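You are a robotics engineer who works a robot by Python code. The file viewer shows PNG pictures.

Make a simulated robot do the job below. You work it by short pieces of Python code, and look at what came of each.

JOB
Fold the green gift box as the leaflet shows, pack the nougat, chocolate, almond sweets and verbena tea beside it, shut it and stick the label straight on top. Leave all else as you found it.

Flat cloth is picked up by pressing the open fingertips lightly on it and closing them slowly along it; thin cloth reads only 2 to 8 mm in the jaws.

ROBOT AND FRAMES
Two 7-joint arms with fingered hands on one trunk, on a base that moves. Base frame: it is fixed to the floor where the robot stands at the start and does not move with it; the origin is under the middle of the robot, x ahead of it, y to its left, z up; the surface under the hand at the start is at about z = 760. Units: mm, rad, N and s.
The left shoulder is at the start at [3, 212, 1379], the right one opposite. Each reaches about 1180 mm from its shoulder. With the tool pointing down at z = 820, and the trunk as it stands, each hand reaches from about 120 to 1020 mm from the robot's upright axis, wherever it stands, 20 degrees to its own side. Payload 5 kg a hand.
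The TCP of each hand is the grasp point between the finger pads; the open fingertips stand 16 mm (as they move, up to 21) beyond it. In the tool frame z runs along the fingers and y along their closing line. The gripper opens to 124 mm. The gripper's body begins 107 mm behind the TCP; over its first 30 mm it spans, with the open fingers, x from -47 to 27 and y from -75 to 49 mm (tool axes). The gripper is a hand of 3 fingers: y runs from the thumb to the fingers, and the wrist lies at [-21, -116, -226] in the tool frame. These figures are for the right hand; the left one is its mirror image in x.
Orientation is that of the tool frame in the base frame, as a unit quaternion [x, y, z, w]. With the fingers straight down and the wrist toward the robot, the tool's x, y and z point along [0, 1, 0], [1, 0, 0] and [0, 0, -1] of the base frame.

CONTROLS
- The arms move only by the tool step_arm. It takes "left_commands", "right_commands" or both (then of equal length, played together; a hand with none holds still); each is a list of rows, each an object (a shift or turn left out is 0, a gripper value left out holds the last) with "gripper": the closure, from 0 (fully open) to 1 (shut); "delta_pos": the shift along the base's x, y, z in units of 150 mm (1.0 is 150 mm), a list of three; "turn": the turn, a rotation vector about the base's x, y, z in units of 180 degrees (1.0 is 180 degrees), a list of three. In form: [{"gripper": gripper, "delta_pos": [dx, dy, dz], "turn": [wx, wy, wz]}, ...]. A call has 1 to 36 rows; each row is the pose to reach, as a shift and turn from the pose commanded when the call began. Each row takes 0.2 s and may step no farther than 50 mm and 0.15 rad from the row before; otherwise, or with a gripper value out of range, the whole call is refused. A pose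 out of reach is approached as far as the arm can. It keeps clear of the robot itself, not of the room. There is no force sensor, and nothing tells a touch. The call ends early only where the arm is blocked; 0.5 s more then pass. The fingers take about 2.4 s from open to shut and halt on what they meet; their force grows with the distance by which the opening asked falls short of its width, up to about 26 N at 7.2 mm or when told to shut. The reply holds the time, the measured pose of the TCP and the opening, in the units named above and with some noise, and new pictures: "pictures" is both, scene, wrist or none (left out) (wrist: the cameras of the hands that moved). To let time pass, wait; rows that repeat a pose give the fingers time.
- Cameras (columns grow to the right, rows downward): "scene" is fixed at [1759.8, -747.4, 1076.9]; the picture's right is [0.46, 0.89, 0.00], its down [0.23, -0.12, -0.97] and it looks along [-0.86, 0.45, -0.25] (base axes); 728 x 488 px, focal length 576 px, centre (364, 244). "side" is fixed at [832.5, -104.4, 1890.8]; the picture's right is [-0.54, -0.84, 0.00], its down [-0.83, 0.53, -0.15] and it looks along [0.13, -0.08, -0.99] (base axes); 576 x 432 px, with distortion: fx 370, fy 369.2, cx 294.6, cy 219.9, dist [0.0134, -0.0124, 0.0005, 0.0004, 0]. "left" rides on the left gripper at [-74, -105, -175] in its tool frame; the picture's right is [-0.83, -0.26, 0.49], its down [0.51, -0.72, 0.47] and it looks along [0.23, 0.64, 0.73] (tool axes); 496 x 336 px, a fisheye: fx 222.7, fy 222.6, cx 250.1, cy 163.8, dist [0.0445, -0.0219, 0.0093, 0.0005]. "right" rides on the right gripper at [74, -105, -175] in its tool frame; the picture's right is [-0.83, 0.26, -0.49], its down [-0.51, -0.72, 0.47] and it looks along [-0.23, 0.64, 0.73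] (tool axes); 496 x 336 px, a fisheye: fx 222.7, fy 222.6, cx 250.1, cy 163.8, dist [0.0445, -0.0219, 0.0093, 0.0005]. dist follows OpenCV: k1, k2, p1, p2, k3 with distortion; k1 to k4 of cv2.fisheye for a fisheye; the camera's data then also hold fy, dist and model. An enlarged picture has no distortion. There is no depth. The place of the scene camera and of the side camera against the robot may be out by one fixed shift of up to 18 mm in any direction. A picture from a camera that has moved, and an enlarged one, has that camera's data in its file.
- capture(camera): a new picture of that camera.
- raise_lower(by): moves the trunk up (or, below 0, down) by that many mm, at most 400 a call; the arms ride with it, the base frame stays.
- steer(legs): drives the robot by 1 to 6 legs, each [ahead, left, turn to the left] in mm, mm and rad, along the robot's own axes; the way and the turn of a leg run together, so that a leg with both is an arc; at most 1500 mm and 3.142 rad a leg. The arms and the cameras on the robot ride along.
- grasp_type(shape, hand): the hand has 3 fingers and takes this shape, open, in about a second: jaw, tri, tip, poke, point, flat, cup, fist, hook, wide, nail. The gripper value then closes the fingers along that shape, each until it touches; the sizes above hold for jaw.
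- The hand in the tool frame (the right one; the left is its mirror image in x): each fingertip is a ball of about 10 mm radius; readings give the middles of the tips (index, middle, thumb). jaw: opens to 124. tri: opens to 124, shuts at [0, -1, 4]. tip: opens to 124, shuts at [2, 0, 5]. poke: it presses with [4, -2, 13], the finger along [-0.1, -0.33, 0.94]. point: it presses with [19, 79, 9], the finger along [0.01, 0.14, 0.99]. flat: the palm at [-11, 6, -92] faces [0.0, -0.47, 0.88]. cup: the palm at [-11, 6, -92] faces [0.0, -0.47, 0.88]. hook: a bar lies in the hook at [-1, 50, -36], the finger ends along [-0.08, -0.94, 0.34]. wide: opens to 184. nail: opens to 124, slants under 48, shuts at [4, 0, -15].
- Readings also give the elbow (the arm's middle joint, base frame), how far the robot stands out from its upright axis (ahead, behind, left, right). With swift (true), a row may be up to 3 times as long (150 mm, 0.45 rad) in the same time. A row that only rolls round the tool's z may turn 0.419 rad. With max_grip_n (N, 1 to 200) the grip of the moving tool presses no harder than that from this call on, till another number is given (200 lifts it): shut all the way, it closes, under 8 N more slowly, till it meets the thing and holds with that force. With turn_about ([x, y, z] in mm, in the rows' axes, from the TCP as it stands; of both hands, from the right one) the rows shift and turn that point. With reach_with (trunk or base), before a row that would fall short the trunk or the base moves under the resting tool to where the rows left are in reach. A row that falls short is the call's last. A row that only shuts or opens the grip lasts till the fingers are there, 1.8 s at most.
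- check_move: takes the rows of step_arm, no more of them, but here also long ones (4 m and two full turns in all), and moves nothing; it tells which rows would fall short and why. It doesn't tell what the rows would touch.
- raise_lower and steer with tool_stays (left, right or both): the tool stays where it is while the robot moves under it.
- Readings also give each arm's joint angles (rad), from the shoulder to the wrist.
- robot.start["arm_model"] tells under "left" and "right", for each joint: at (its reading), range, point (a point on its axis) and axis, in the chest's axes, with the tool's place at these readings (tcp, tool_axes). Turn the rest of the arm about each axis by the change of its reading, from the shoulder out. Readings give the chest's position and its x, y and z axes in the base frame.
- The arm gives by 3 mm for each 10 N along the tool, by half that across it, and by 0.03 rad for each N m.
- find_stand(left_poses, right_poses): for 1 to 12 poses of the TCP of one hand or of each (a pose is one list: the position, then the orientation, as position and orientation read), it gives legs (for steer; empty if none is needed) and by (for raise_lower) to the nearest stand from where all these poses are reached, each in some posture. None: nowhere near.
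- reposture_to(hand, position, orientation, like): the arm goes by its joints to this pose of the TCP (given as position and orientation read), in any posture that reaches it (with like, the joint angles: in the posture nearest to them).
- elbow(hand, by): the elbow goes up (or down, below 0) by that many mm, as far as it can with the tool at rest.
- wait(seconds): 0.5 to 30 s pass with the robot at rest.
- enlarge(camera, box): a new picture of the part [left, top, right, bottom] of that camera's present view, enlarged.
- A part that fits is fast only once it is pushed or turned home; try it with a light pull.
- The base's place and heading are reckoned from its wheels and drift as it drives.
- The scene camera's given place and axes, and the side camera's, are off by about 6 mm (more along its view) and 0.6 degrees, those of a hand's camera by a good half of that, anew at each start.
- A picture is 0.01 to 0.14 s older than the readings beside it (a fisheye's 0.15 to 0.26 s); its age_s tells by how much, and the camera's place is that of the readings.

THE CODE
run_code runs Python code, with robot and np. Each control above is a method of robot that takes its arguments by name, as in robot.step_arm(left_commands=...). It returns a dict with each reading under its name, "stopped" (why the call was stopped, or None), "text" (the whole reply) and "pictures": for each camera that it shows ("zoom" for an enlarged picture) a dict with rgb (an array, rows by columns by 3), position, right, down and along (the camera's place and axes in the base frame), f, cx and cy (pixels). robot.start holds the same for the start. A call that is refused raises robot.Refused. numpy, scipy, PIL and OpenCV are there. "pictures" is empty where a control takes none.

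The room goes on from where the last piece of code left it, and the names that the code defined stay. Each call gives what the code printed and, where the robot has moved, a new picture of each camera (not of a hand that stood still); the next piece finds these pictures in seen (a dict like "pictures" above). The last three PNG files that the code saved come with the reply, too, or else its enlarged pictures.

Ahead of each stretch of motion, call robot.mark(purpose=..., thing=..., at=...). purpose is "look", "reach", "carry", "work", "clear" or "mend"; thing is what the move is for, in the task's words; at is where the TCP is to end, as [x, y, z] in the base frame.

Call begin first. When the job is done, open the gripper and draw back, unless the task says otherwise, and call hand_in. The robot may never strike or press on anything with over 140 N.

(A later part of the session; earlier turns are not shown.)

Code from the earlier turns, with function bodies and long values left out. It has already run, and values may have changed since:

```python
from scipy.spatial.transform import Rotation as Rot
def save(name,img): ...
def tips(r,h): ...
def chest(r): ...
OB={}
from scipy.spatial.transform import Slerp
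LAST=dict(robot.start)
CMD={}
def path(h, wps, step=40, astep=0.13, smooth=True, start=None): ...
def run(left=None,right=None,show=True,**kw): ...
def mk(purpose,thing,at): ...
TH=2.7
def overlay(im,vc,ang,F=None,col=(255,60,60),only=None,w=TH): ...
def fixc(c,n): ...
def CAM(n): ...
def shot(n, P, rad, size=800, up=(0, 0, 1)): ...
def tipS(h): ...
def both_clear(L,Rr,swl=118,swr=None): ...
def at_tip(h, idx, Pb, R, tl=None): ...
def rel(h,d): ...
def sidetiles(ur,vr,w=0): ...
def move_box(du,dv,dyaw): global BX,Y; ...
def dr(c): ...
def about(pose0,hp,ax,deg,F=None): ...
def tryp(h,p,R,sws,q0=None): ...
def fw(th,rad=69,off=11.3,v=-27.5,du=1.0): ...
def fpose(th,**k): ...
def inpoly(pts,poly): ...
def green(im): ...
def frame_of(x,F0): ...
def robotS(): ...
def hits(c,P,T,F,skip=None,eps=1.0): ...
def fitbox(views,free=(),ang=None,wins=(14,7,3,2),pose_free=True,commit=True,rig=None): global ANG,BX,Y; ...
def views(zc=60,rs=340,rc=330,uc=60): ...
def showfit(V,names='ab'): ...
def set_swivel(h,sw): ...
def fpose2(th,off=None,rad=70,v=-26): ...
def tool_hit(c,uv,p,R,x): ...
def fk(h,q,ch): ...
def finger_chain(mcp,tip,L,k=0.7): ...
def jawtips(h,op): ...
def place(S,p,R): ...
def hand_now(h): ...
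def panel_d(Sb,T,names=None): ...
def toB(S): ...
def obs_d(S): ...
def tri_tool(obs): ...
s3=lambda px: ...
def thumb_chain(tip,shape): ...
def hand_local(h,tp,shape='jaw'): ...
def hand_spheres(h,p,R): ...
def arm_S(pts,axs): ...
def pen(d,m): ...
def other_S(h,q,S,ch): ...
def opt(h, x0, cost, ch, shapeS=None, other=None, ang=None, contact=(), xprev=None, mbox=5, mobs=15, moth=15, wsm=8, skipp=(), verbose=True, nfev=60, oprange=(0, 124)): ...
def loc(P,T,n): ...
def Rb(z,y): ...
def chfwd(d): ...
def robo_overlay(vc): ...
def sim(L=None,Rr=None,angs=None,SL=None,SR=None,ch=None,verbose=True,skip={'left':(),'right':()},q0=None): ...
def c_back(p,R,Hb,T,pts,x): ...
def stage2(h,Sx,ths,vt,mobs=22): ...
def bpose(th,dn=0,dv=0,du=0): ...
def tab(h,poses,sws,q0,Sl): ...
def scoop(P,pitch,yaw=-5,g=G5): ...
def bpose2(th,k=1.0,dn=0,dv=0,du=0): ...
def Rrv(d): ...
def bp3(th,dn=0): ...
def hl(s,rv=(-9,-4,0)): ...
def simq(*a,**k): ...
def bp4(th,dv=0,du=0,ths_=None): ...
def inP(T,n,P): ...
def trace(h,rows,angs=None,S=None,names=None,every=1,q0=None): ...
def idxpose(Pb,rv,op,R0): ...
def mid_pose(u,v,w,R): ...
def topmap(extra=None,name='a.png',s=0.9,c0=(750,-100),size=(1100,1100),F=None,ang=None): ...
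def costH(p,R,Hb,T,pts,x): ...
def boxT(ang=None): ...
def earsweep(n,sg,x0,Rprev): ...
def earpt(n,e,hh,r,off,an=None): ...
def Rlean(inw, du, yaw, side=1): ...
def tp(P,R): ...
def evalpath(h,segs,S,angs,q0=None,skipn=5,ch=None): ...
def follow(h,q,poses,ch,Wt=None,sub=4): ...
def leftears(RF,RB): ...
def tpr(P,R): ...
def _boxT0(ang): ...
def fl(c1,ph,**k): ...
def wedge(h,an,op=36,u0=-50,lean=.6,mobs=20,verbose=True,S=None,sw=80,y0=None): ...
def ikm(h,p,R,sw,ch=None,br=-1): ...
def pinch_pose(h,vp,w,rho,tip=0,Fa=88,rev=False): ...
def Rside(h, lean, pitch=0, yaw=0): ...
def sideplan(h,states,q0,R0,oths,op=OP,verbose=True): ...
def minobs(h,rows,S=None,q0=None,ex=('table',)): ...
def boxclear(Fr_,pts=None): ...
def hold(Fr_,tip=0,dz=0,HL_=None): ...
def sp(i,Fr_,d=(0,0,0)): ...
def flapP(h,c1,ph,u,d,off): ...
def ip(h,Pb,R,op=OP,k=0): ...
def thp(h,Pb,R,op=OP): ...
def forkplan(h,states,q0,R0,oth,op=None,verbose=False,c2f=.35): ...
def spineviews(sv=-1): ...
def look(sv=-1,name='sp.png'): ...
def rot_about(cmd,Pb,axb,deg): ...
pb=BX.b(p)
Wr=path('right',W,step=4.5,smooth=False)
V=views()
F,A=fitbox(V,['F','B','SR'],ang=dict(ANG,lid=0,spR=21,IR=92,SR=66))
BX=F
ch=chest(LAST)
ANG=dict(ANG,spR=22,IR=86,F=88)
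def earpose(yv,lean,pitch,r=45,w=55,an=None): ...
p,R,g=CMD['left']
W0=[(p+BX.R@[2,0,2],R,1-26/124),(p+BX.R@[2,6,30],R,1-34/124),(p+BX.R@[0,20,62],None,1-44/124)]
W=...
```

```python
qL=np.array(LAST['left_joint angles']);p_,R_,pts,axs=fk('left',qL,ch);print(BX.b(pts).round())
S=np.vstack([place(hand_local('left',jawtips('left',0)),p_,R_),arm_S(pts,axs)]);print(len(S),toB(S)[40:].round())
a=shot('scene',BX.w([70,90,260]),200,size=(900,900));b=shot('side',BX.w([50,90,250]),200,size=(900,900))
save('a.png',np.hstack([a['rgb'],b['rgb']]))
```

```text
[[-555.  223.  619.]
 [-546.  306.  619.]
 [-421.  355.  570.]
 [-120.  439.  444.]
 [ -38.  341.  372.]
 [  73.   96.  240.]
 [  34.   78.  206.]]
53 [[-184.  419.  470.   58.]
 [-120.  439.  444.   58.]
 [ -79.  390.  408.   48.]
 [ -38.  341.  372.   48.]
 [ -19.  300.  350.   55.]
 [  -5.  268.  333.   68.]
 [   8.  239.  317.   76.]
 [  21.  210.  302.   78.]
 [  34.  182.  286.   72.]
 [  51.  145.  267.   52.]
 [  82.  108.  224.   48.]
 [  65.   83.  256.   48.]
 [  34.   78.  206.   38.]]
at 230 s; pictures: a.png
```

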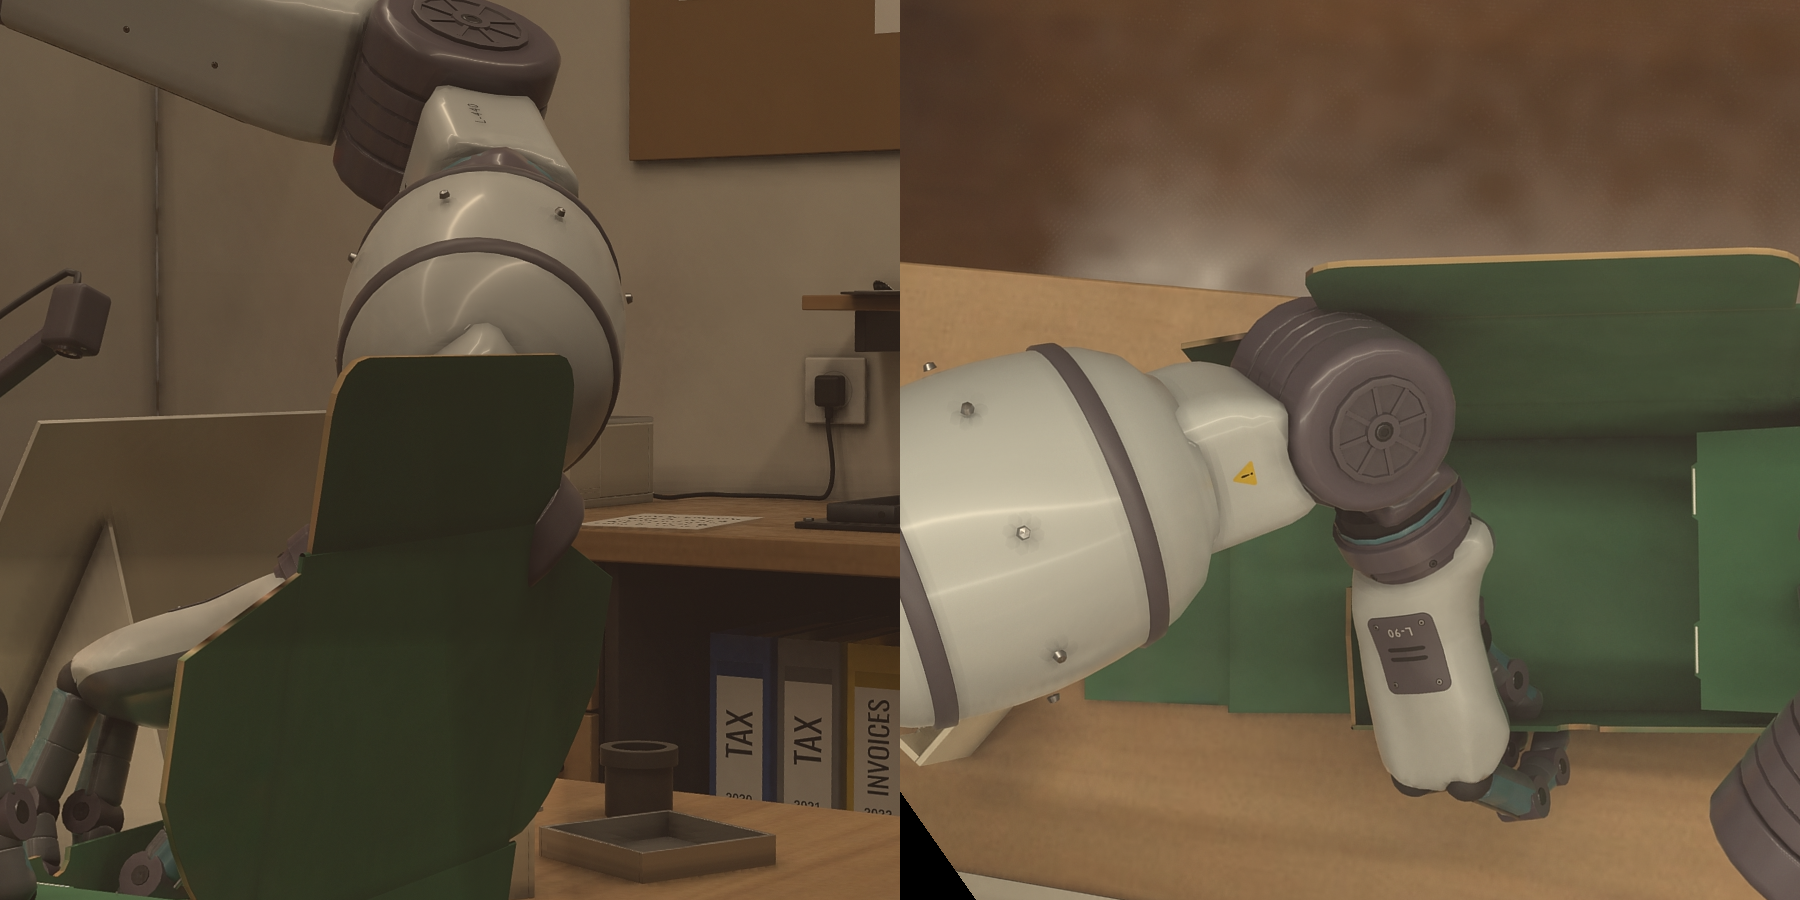

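```python
p,R,g=CMD['left'];pb=BX.b(p)
c1_=rot_about([p,R,g],pb,[0,1,0],-8);c2_=rot_about([p,R,g],pb,[0,1,0],-17)
W=[(p+BX.R@[2,0,1],R,1-22/124),(p+BX.R@[2,3,12],c1_[1],1-32/124),(p+BX.R@[2,12,40],c2_[1],1-38/124),(BX.w([-76,55,112]),c2_[1],1-44/124)]
rows=path('left',W,step=25)
trace('left',rows)
mk('mend','back wall',rows[-1][0])
r=run(left=rows)
V=views()
F,A=fitbox(V,['F','B','SR'],ang=dict(ANG,lid=0))
```

```text
0 g0.92 sw96 q6 1.31 e0 table 30 s16 i [-94.  33.  42.] t [-64.  28.  40.] [('lid', -23, 50), ('dL', -23, 50), ('tuck', -20, 50)]
1 g0.84 sw96 q6 1.32 e0 table 29 s16 i [-98.  33.  44.] t [-59.  29.  40.] [('lid', -24, 50), ('dL', -23, 50), ('tuck', -21, 50)]
2 g0.77 sw97 q6 1.23 e0 table 37 s16 i [-102.   34.   49.] t [-54.  31.  47.] [('tuck', -5, 50), ('lid', -5, 50), ('dL', -3, 50)]
3 g0.72 sw98 q6 1.14 e0 table 52 s0 i [-105.   39.   62.] t [-50.  36.  66.] [('F', 13, 8), ('tuck', 23, 50), ('lid', 30, 50)]
4 g0.68 sw99 q6 1.08 e0 disp 82 s12 i [-106.   47.   82.] t [-48.  44.  92.] [('F', 15, 0), ('tuck', 46, 50), ('eFL', 60, 18)]
5 g0.65 sw99 q6 1.10 e0 disp 92 s2 i [-107.   59.  102.] t [-44.  56. 112.] [('F', 23, 0), ('tuck', 52, 50), ('eFL', 58, 0)]
left jaw tcp(box) [-77.2   55.36 110.8 ] err [-1.2   0.36 -1.2 ] [-0.02 -0.34 -0.  ] open 43.8 sw 99 (130, 'disp')
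    tips(tool) [[-8.3, 31.4, 5.0], [16.0, 30.6, 4.4], [-0.3, -32.9, 3.1]] box [[-108.1, 59.3, 100.3], [-106.6, 36.8, 109.4], [-44.2, 56.8, 110.9]] q [1.456, 0.6, -1.876, 1.724, -1.136, 1.086, 0.934]
right jaw tcp(box) [ -13.09 -162.24   90.5 ] err [ 0.07  2.3  11.  ] [ 1.86 -0.44  0.38] open 44.1 sw 68 (152, 'leaflet')
    tips(tool) [[8.6, 31.6, 5.3], [-16.3, 31.6, 4.0], [-0.1, -37.3, 3.0]] box [[-2.7, -191.0, 77.7], [-27.1, -190.1, 73.0], [-13.4, -125.9, 99.5]] q [0.784, 0.777, -1.1, 1.944, 0.555, -1.705, 2.539]
fit [-0.15 -6.29  0.07] {'F': 84.6, 'B': 80.9, 'SR': 76.0} med res 0.37 {'F': 11, 'B': 1, 'lid': 6, 'tuck': 54, 'eBL': 1, 'dL': 26, 'SL': 4, 'IL': 8, 'dR': 43, 'SR': 10, 'spR': 4, 'IR': 8}
at 233 s; pictures: scene, right, left, side, 1922_zoom.png, 1923_zoom.png, 1924_zoom.png
```

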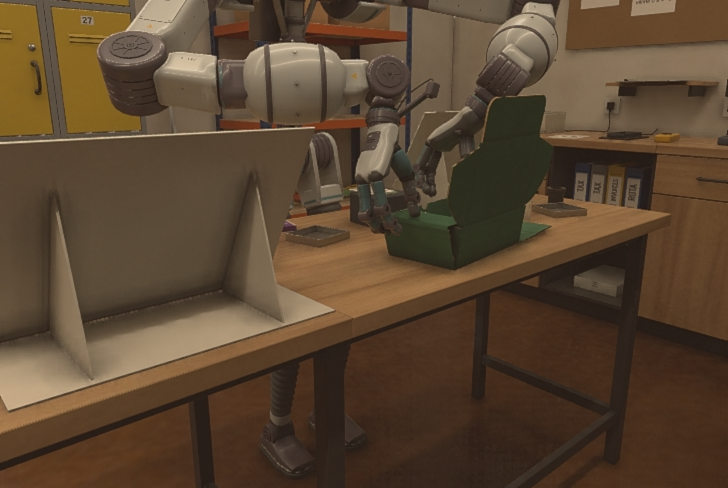

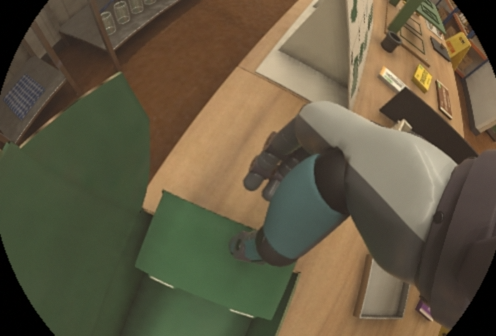

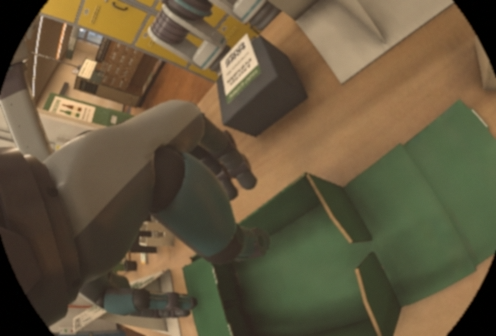

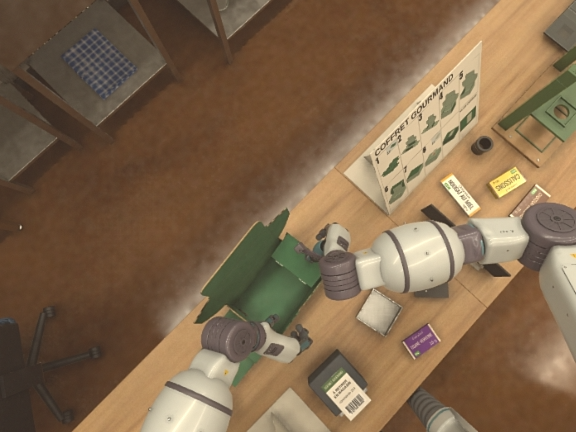

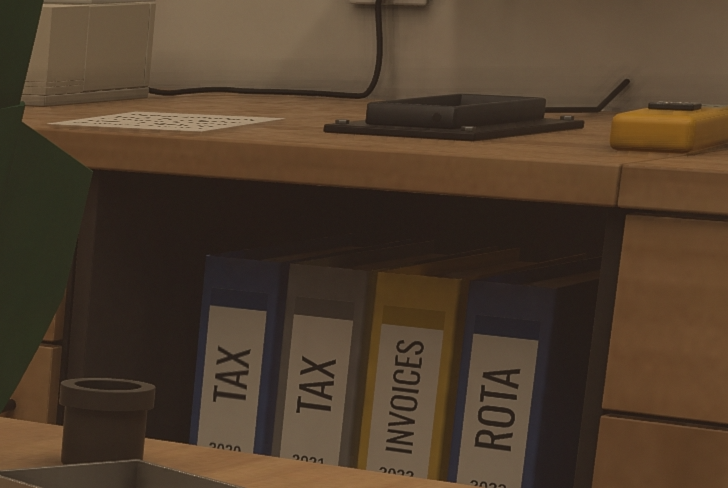

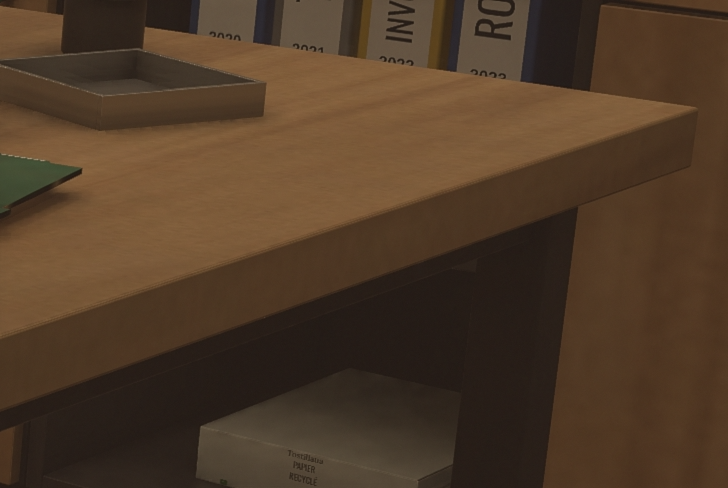

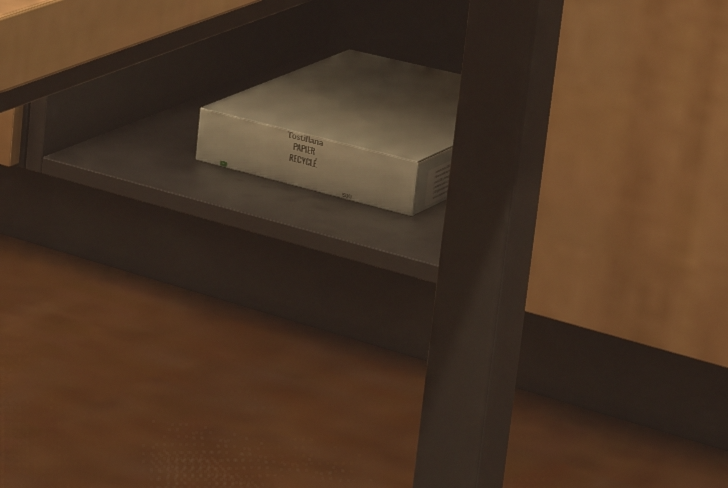

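```python
F,A=fitbox(V,['F','B','SR','rol','zz'],ang=dict(ANG,lid=0,F=85,rol=-2,zz=4,SR=75))
F2,A2=fitbox(V,['F','B','SR','rol','zz'],ang=dict(ANG,lid=0,F=85,rol=2,zz=4,SR=75))
o=overlay(V[0]['rgb'].copy(),V[0],A,F);save('a.png',o)
o=overlay(V[1]['rgb'].copy(),V[1],A,F);save('b.png',o)
```

```text
fit [ 0.08  4.91 -0.06] {'F': 84.6, 'B': 81.0, 'SR': 73.1, 'rol': -1.2, 'zz': 2.3} med res 0.41 {'F': 21, 'B': 1, 'lid': 6, 'tuck': 52, 'dL': 39, 'SL': 18, 'IL': 26, 'dR': 43, 'SR': 10, 'spR': 4, 'IR': 10}
fit [-0.02  0.03 -0.  ] {'F': 84.6, 'B': 81.0, 'SR': 73.1, 'rol': -1.2, 'zz': 2.3} med res 0.40 {'F': 21, 'B': 1, 'lid': 6, 'tuck': 52, 'dL': 39, 'SL': 18, 'IL': 26, 'dR': 43, 'SR': 10, 'spR': 4, 'IR': 9}
at 233 s; pictures: a.png, b.png
```

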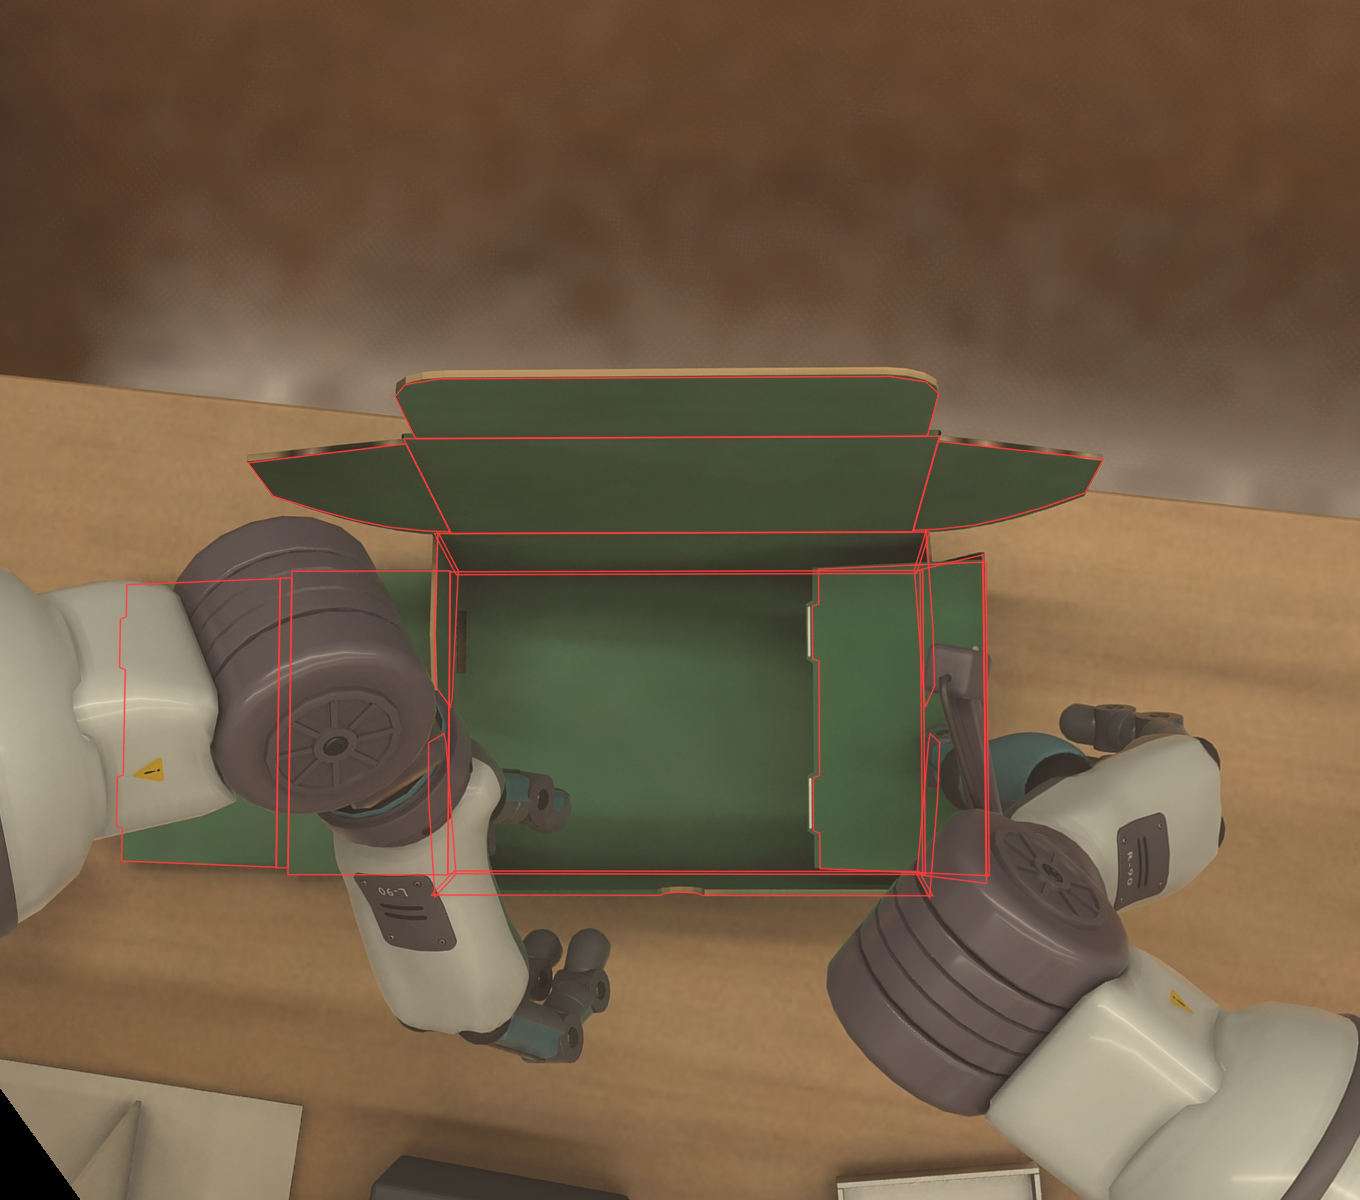

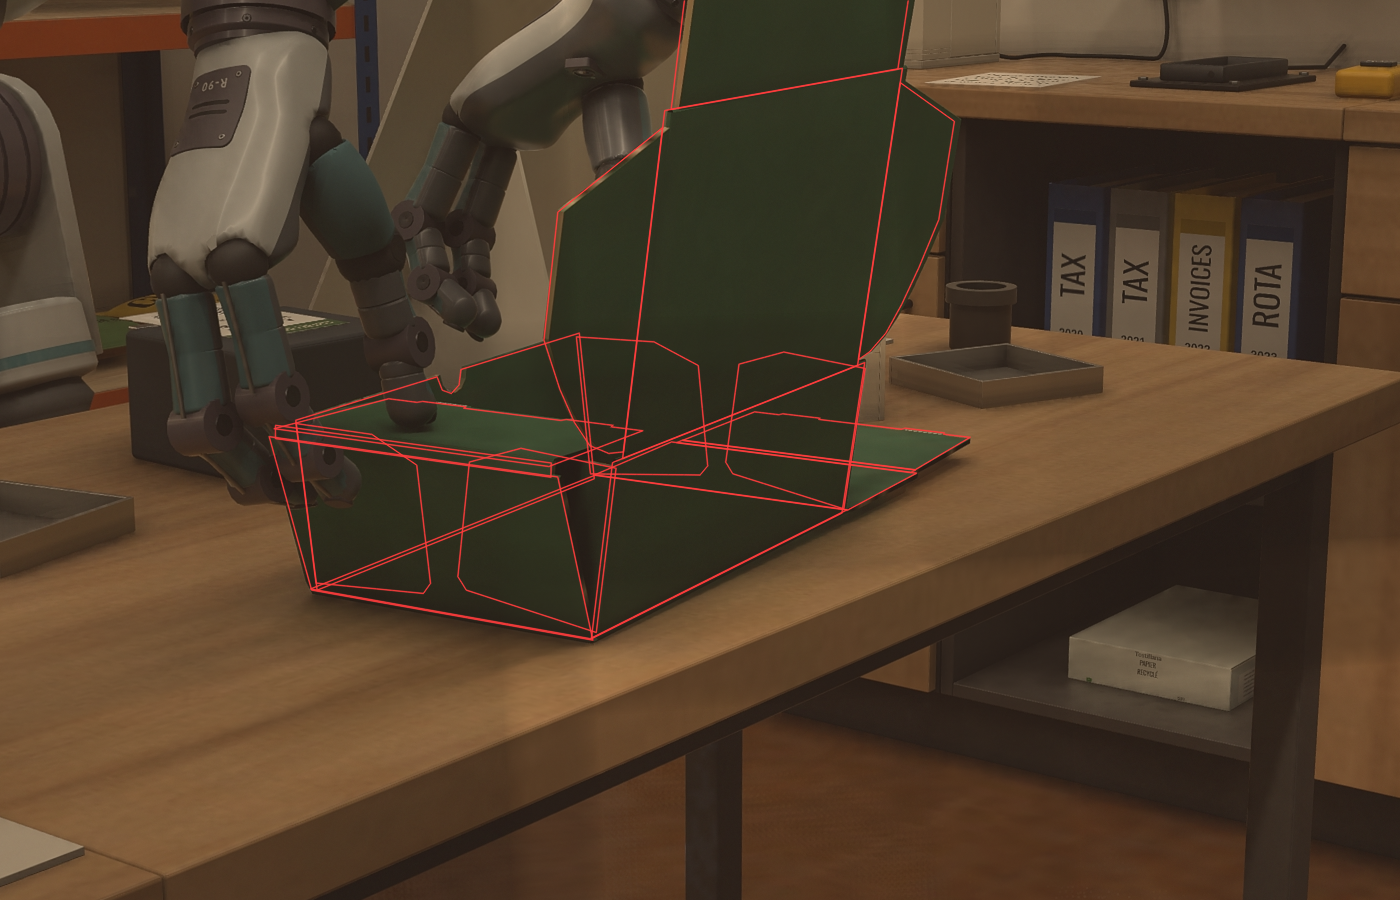

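```python
print(ANG)
ANG=dict(ANG,rol=0,zz=0)
BX=frame_of([0,0.5,0],BX)
p,R,g=CMD['left']
for lean,pitch in((10,15),(15,20),(20,15)):
    pe,Re=earpose(1,lean,pitch,r=44,w=56)
    Rm=Slerp([0,1],Rot.from_matrix([R,Re]))(0.55).as_matrix()
    W=[(BX.w([-28,100,128]),Rm,1-40/124),(pe-Re[:,2]*48,Re,1-36/124),(pe,Re,None)]
    rows=path('left',W,step=30)
    print(lean,pitch,len(rows));q=sim(rows,None)
    trace('left',rows,every=3)
```

```text
{'F': np.float64(84.60698489693297), 'lid': 0, 'eFR': 85, 'eFL': 86, 'B': np.float64(81.0213742357759), 'pit': 0, 'zz': np.float64(2.273468519491054), 'rol': np.float64(-1.2079388915939837), 'SR': np.float64(73.0622165091318), 'SL': np.float64(0.9051527136993756), 'dR': 0, 'eBR': 87, 'dL': 0, 'eBL': 89, 'spR': 22, 'IR': 86}
10 15 15
left obs (64, 14, 8, 'table') box (15, 14, 16, 'eBL') ikerr 0.0 lim 0.29 |q6|min 1.16 sw end 120 q [ 1.66  0.32 -2.28  1.72 -1.97  1.37  0.18]
right obs (73, 0, 8, 'table') box (-10, 0, 16, 'IR') ikerr 0.0 lim 0.28 |q6|min 1.72 sw end 68 q [ 0.79  0.76 -1.12  1.92  0.53 -1.72  2.54]
between 61 at 14 of 15
0 g0.65 sw100 q6 1.16 e0 disp 95 s12 i [-100.   70.  106.] t [-39.  60. 118.] [('F', 18, 0), ('eFL', 46, 0), ('tuck', 51, 50)]
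3 g0.66 sw104 q6 1.30 e0 disp 106 s12 i [-75.  99. 112.] t [-24.  68. 129.] [('F', 21, 0), ('eFL', 27, 0), ('tuck', 59, 50)]
6 g0.68 sw108 q6 1.39 e0 disp 124 s12 i [-44. 123. 115.] t [-10.  76. 133.] [('eFL', 24, 0), ('F', 30, 8), ('tuck', 43, 32)]
9 g0.69 sw113 q6 1.43 e0 table 101 s8 i [ -5. 146. 115.] t [  8.  91. 130.] [('eFL', 25, 8), ('eBL', 42, 0), ('tuck', 46, 32)]
12 g0.71 sw119 q6 1.41 e0 table 91 s8 i [ 35. 156. 108.] t [ 27. 101. 117.] [('eBL', 30, 16), ('eFL', 39, 8), ('dL', 47, 0)]
14 g0.71 sw120 q6 1.37 e0 table 44 s8 i [ 51. 146.  60.] t [41. 92. 69.] [('eBL', 15, 16), ('B', 33, 0), ('eFL', 33, 8)]
15 20 15
left obs (60, 14, 8, 'table') box (15, 14, 16, 'eBL') ikerr 0.0 lim 0.25 |q6|min 1.15 sw end 121 q [ 1.67  0.35 -2.31  1.8  -2.11  1.3   0.3 ]
right obs (73, 0, 8, 'table') box (-10, 0, 16, 'IR') ikerr 0.0 lim 0.28 |q6|min 1.72 sw end 68 q [ 0.79  0.76 -1.12  1.92  0.53 -1.72  2.54]
between 78 at 14 of 15
0 g0.65 sw100 q6 1.15 e0 disp 95 s12 i [-100.   70.  105.] t [-39.  60. 118.] [('F', 17, 0), ('eFL', 46, 0), ('tuck', 53, 50)]
3 g0.66 sw104 q6 1.27 e0 disp 103 s12 i [-74.  98. 111.] t [-24.  67. 130.] [('F', 21, 0), ('eFL', 27, 0), ('tuck', 69, 50)]
6 g0.68 sw108 q6 1.34 e0 disp 120 s12 i [-43. 123. 114.] t [-11.  76. 135.] [('eFL', 22, 0), ('F', 27, 10), ('tuck', 59, 32)]
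9 g0.69 sw113 q6 1.36 e0 table 98 s8 i [ -7. 148. 113.] t [  4.  93. 132.] [('eFL', 22, 8), ('eBL', 42, 0), ('F', 54, 8)]
12 g0.71 sw120 q6 1.34 e0 table 86 s8 i [ 31. 159. 104.] t [ 21. 106. 117.] [('eBL', 30, 16), ('eFL', 37, 8), ('dL', 51, 0)]
14 g0.71 sw121 q6 1.30 e0 table 40 s8 i [ 53. 146.  59.] t [39. 92. 71.] [('eBL', 15, 16), ('B', 32, 0), ('eFL', 34, 8)]
20 15 15
left obs (59, 14, 8, 'table') box (14, 14, 16, 'eBL') ikerr 0.0 lim 0.31 |q6|min 1.14 sw end 117 q [ 1.65  0.43 -2.25  1.8  -2.08  1.23  0.17]
right obs (73, 0, 8, 'table') box (-10, 0, 16, 'IR') ikerr 0.0 lim 0.28 |q6|min 1.72 sw end 68 q [ 0.79  0.76 -1.12  1.92  0.53 -1.72  2.54]
between 103 at 14 of 15
0 g0.65 sw100 q6 1.14 e0 disp 95 s12 i [-100.   69.  105.] t [-39.  59. 118.] [('F', 17, 0), ('eFL', 46, 0), ('tuck', 54, 50)]
3 g0.66 sw103 q6 1.25 e0 disp 103 s12 i [-75.  97. 111.] t [-25.  67. 131.] [('F', 20, 0), ('eFL', 27, 0), ('tuck', 68, 50)]
6 g0.68 sw107 q6 1.31 e0 disp 120 s12 i [-43. 122. 113.] t [-11.  77. 136.] [('eFL', 21, 0), ('F', 27, 10), ('tuck', 57, 32)]
9 g0.69 sw111 q6 1.32 e0 table 98 s8 i [ -4. 149. 111.] t [  6.  96. 133.] [('eFL', 23, 8), ('eBL', 40, 0), ('F', 56, 8)]
12 g0.71 sw117 q6 1.27 e0 table 84 s8 i [ 36. 162. 101.] t [ 25. 110. 119.] [('eBL', 29, 16), ('eFL', 41, 8), ('dL', 47, 0)]
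14 g0.71 sw117 q6 1.23 e0 table 39 s8 i [ 53. 145.  56.] t [39. 93. 73.] [('eBL', 14, 16), ('B', 31, 0), ('eFL', 34, 8)]
at 233 s; pictures: none, as the robot has not moved
```

```python
pe,Re=earpose(1,10,10,r=44,w=56)
p,R,g=CMD['left']
Rm=Slerp([0,1],Rot.from_matrix([R,Re]))(0.55).as_matrix()
W=[(BX.w([-28,100,128]),Rm,1-40/124),(pe-Re[:,2]*48,Re,1-36/124),(pe,Re,1-30/124)]
rows=path('left',W,step=30)
rows+=[[pe,Re,1.0]]*2
pr,Rr_,gr=CMD['right']
rr=path('right',[(pr+BX.R@[0,6,3],Rr_,gr)],step=2)
sim(rows,rr)
mk('mend','back wall',pe)
r=run(left=rows,right=rr)
V=views()
F,A=fitbox(V,['F','B','SR','rol','zz'],ang=dict(ANG,lid=0))
save('a.png',overlay(V[0]['rgb'].copy(),V[0],A,F))
```

```text
left obs (65, 14, 8, 'table') box (-3, 15, 16, 'eBL') ikerr 0.0 lim 0.33 |q6|min 1.16 sw end 118 q [ 1.64  0.33 -2.23  1.68 -1.9   1.38  0.07]
right obs (73, 0, 8, 'table') box (-10, 0, 16, 'IR') ikerr 0.0 lim 0.27 |q6|min 1.73 sw end 68 q [ 0.79  0.75 -1.12  1.93  0.53 -1.74  2.55]
between 60 at 14 of 17
left jaw tcp(box) [ 41.46 120.99  64.7 ] err [-0.14  1.04 -2.62] [ 0.27 -0.08 -0.15] open 0.0 sw 117 (157, 'lcup')
    tips(tool) [[-11.4, 6.9, 4.8], [15.3, 8.9, 4.6], [-0.9, -8.9, 2.7]] box [[53.8, 126.9, 60.9], [27.5, 129.0, 56.0], [42.5, 111.8, 63.7]] q [1.637, 0.333, -2.229, 1.681, -1.906, 1.386, 0.068]
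right jaw tcp(box) [ -12.87 -158.04   91.5 ] err [ 0.21 -0.35  9.  ] [ 1.64 -0.49  0.23] open 40.1 sw 68 (156, 'leaflet')
    tips(tool) [[8.6, 31.6, 5.3], [-16.3, 31.6, 4.0], [0.0, -32.7, 3.8]] box [[-2.5, -186.9, 78.8], [-27.0, -185.9, 74.1], [-12.7, -125.8, 98.2]] q [0.785, 0.768, -1.1, 1.948, 0.55, -1.721, 2.548]
fit [-0.48 -1.35  0.11] {'F': 87.5, 'B': 81.1, 'SR': 74.1, 'rol': 0.2, 'zz': -0.5} med res 0.37 {'F': 19, 'B': 1, 'lid': 6, 'tuck': 53, 'dL': 32, 'SL': 14, 'dR': 43, 'SR': 10, 'spR': 4, 'IR': 8, 'IL': 19}
at 238 s; pictures: scene, right, left, side, a.png
```

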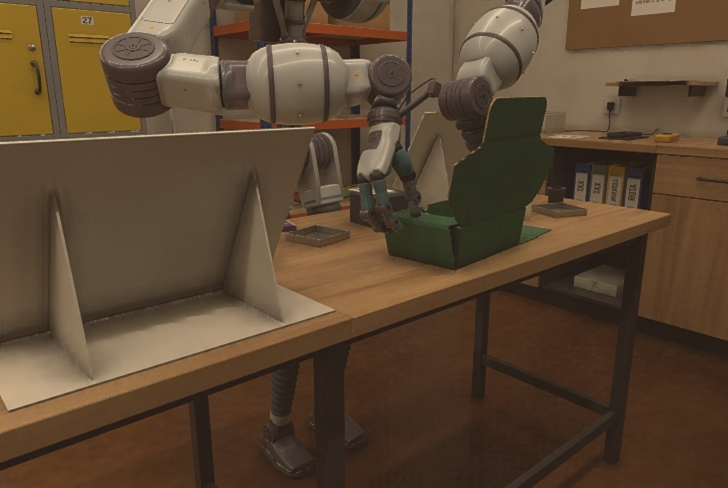

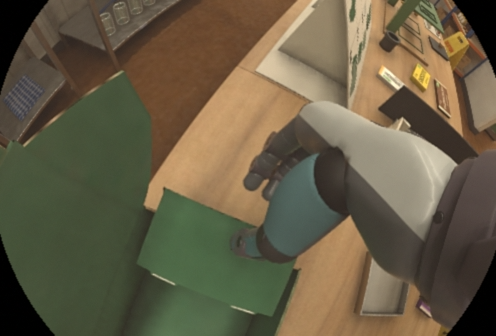

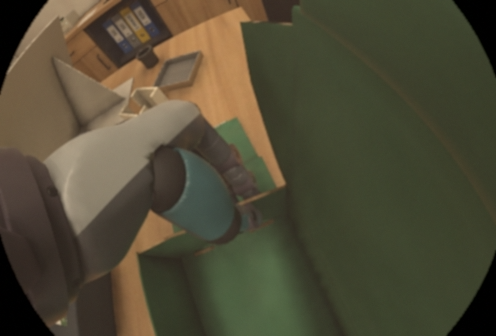

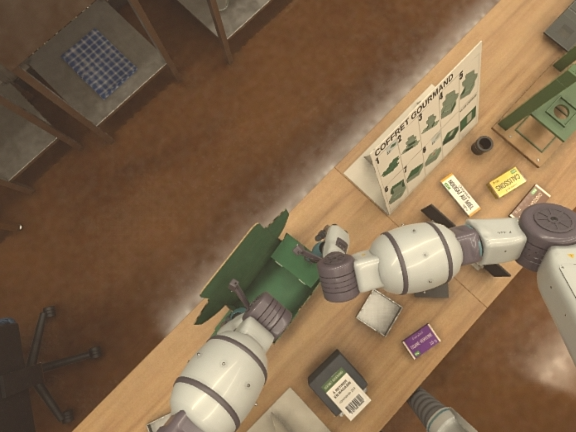

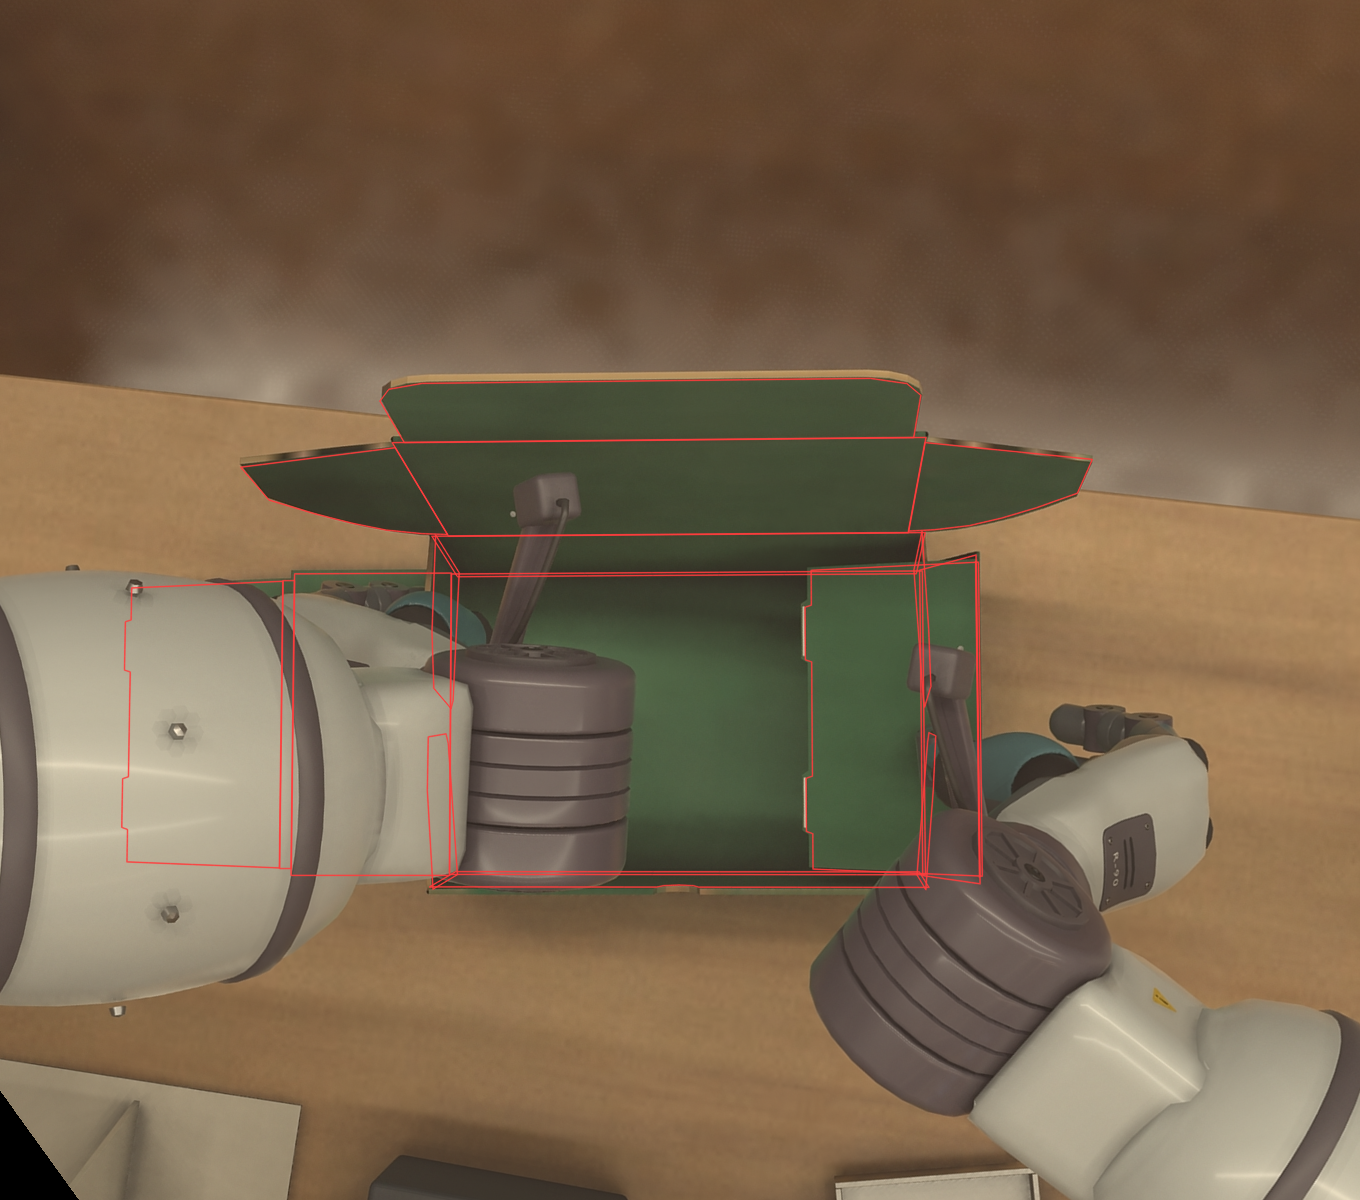

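```python
ANG=dict(ANG,rol=0,zz=0,F=86)
pr,Rr_,gr=CMD['right'];pb=BX.b(pr);print(pb)
rr=path('right',[(BX.w([pb[0],pb[1]+1,98]),Rr_,gr),(BX.w([pb[0],-152,114]),None,None),(BX.w([pb[0],-145,128]),None,None)],step=8)
c0=list(CMD['left']);c0[0]=c0[0]+[0,0,-3]
rl=[c0]*2+[rot_about(c0,[77,0,1.35],[0,1,0],-a) for a in (2.5,5,7.5,10)]
sim(rl,rr,angs=dict(ANG,B=90))
mk('mend','back wall',rl[-1][0])
r=run(left=rl,right=rr)
V=views()
F,A=fitbox(V,['F','B','SR','IR'],ang=dict(ANG,lid=0,B=89,SR=78,spR=8,IR=52))
save('a.png',overlay(V[0]['rgb'].copy(),V[0],A,F));save('b.png',overlay(V[1]['rgb'].copy(),V[1],A,F))
print(inP(boxT(A),'IR',np.c_[BX.b(tips(LAST,'right')),np.ones(3)*10]))
```

```text
[ -12.91 -156.32   82.5 ]
left obs (56, 5, 8, 'table') box (-18, 0, 32, 'tuck') ikerr 0.0 lim 0.29 |q6|min 1.38 sw end 118 q [ 1.62  0.32 -2.28  1.76 -2.09  1.41  0.3 ]
right obs (83, 0, 8, 'table') box (0, 0, 16, 'IR') ikerr 0.0 lim 0.18 |q6|min 1.75 sw end 66 q [ 0.83  0.75 -1.09  1.99  0.58 -1.82  2.56]
between 59 at 5 of 6
left jaw tcp(box) [ 34.82 121.64  58.2 ] err [2.91 0.41 0.86] [-0.05 -0.19 -0.36] open 0.0 sw 115 (125, 'lstand')
    tips(tool) [[-11.4, 6.9, 4.8], [15.3, 8.9, 4.6], [-0.9, -10.0, 2.8]] box [[47.6, 127.5, 56.6], [22.6, 129.7, 47.2], [35.9, 111.3, 57.6]] q [1.59, 0.346, -2.234, 1.768, -2.124, 1.44, 0.272]
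right jaw tcp(box) [ -13.86 -144.65  128.9 ] err [-0.95  0.35  0.9 ] [ 0.09 -0.54  0.11] open 42.3 sw 66 (174, 'leaflet')
    tips(tool) [[8.6, 31.6, 5.3], [-16.3, 31.6, 4.0], [0.0, -32.7, 3.8]] box [[-3.6, -173.9, 117.0], [-28.1, -172.9, 112.2], [-13.6, -112.3, 134.7]] q [0.819, 0.745, -1.082, 1.998, 0.564, -1.827, 2.557]
fit [ 2.05 -0.02 -0.36] {'F': 86.2, 'B': 91.3, 'SR': 64.4, 'IR': 52.0} med res 0.29 {'F': 6, 'lid': 6, 'tuck': 39, 'dL': 39, 'SL': 21, 'IL': 24, 'dR': 33, 'SR': 11, 'spR': 11, 'B': 5, 'eBL': 5}
[[  -4.56 -229.7   -32.28]
 [ -29.02 -226.18  -28.93]
 [ -14.91 -279.06    8.54]]
at 240 s; pictures: scene, right, left, side, a.png, b.png
```

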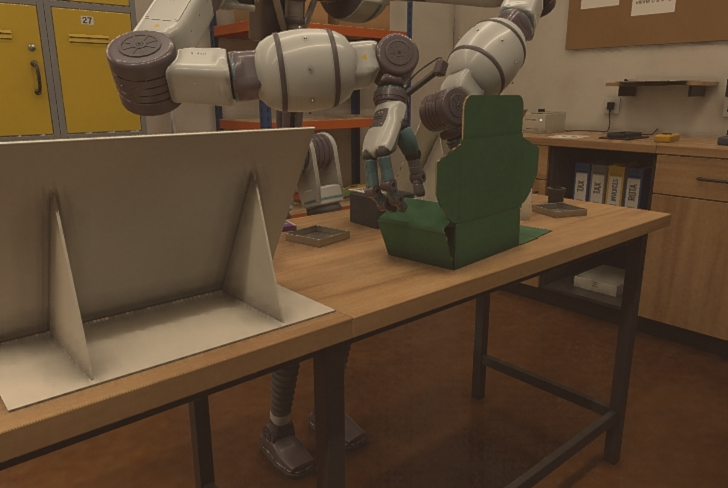

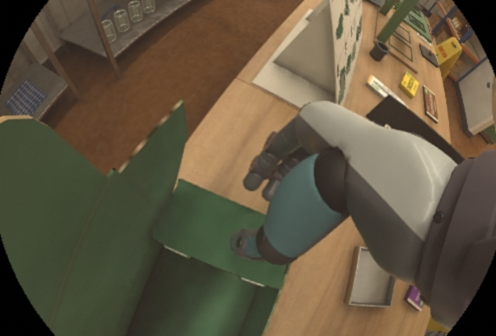

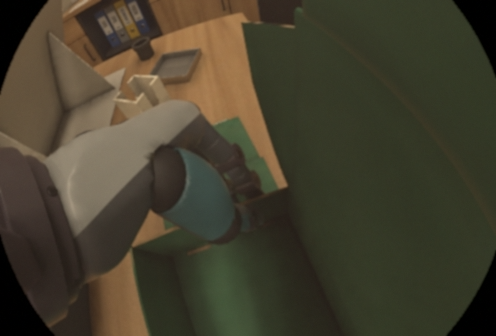

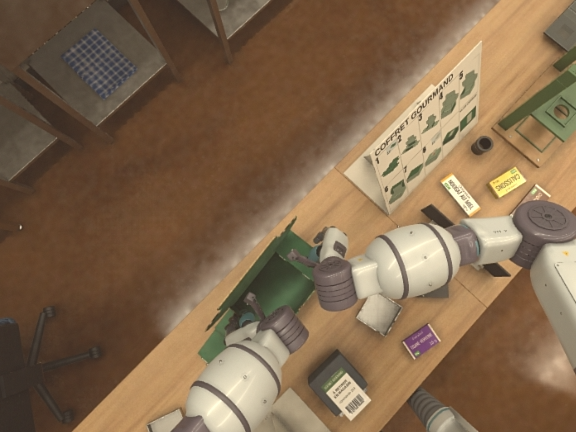

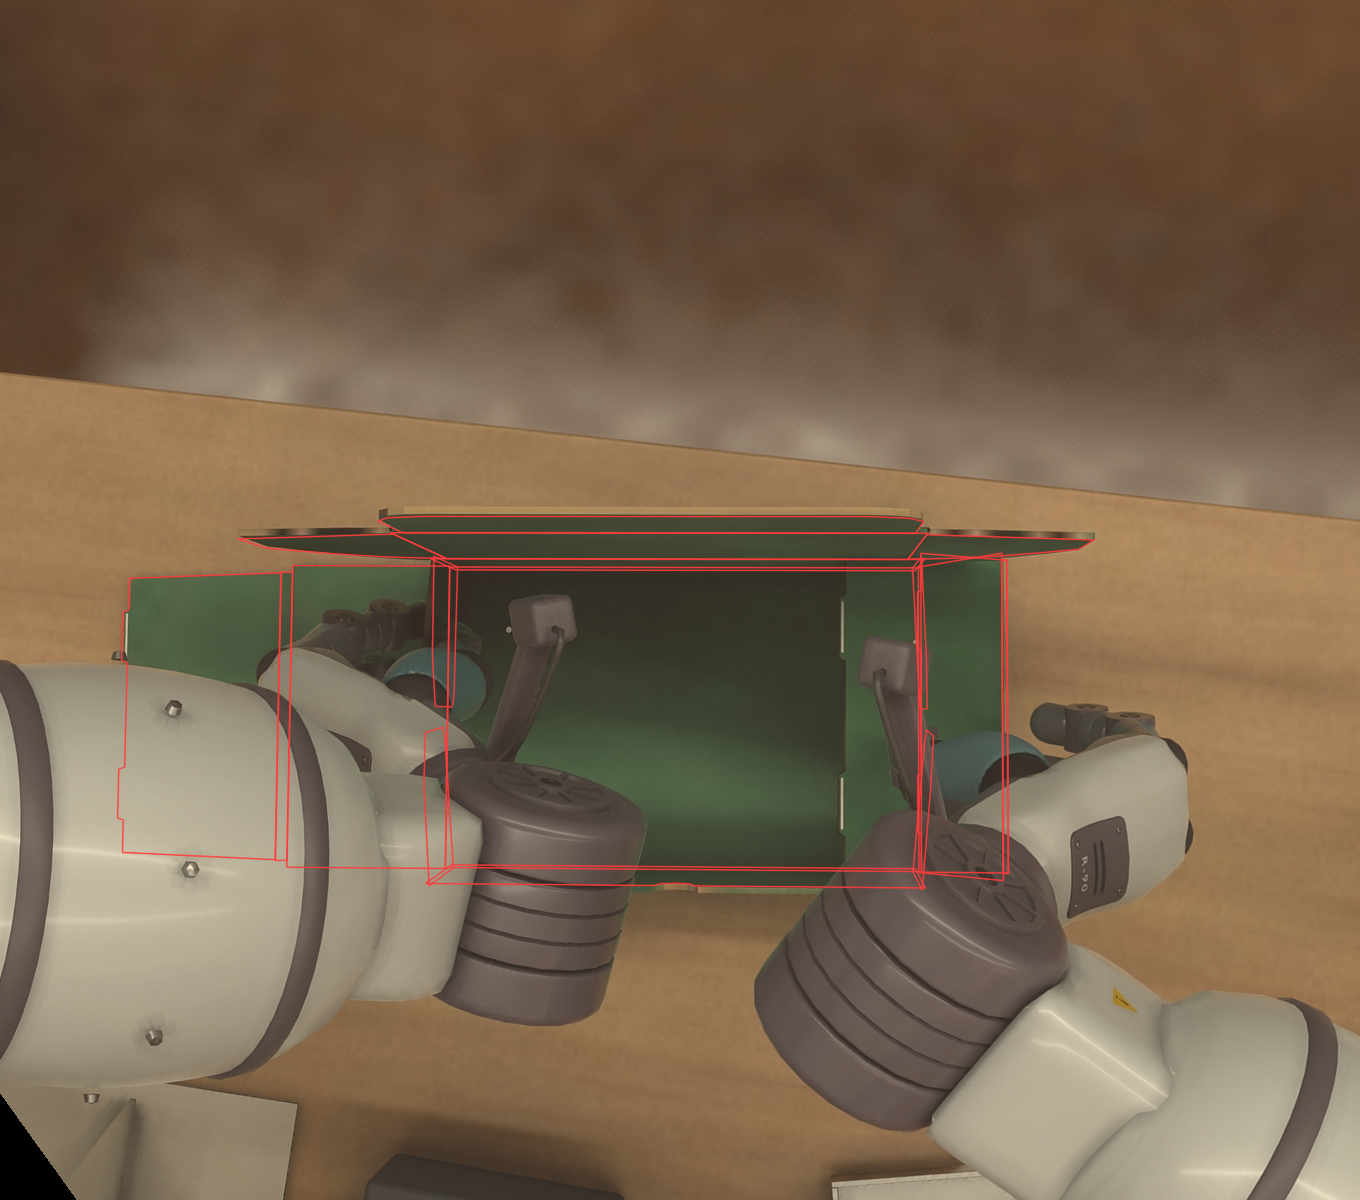

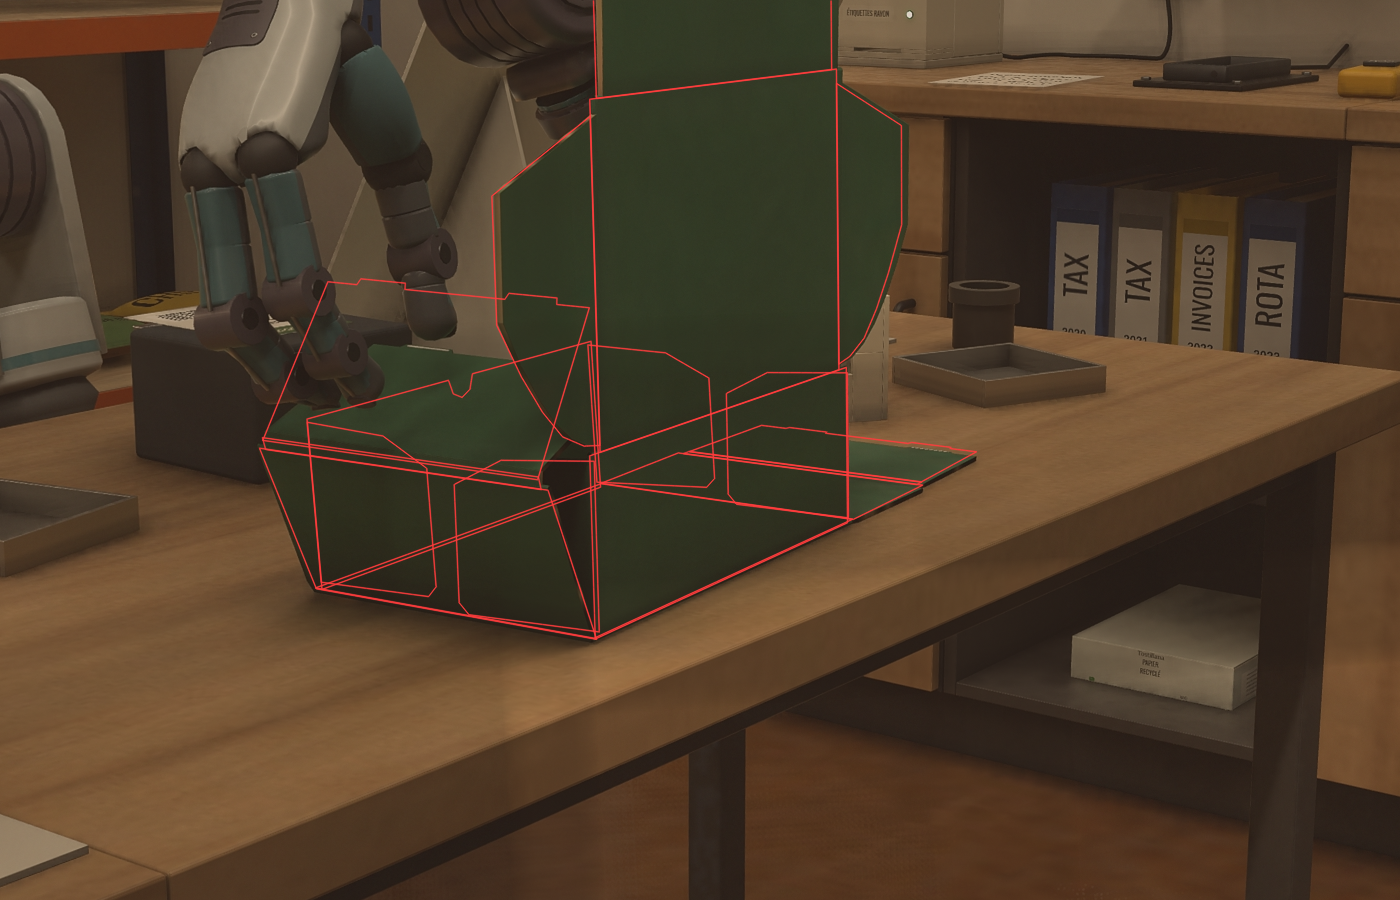

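```python
F,A=fitbox(V,['F','B','SR','IR'],ang=dict(ANG,lid=0,spR=10,IR=74))
save('b.png',overlay(V[1]['rgb'].copy(),V[1],A,F))
print(inP(boxT(A),'IR',np.c_[BX.b(tips(LAST,'right')),np.ones(3)*10]))
look()
```

```text
fit [0.04 0.8  0.04] {'F': 86.2, 'B': 91.4, 'SR': 66.4, 'IR': 82.7} med res 0.30 {'F': 7, 'lid': 5, 'tuck': 39, 'dL': 41, 'SL': 22, 'IL': 22, 'dR': 38, 'spR': 11, 'IR': 17, 'eBL': 5, 'SR': 1}
[[  -4.72 -202.74  -38.5 ]
 [ -29.17 -201.77  -33.74]
 [ -15.03 -266.57  -33.06]]
at 240 s; pictures: b.png, sp.png
```

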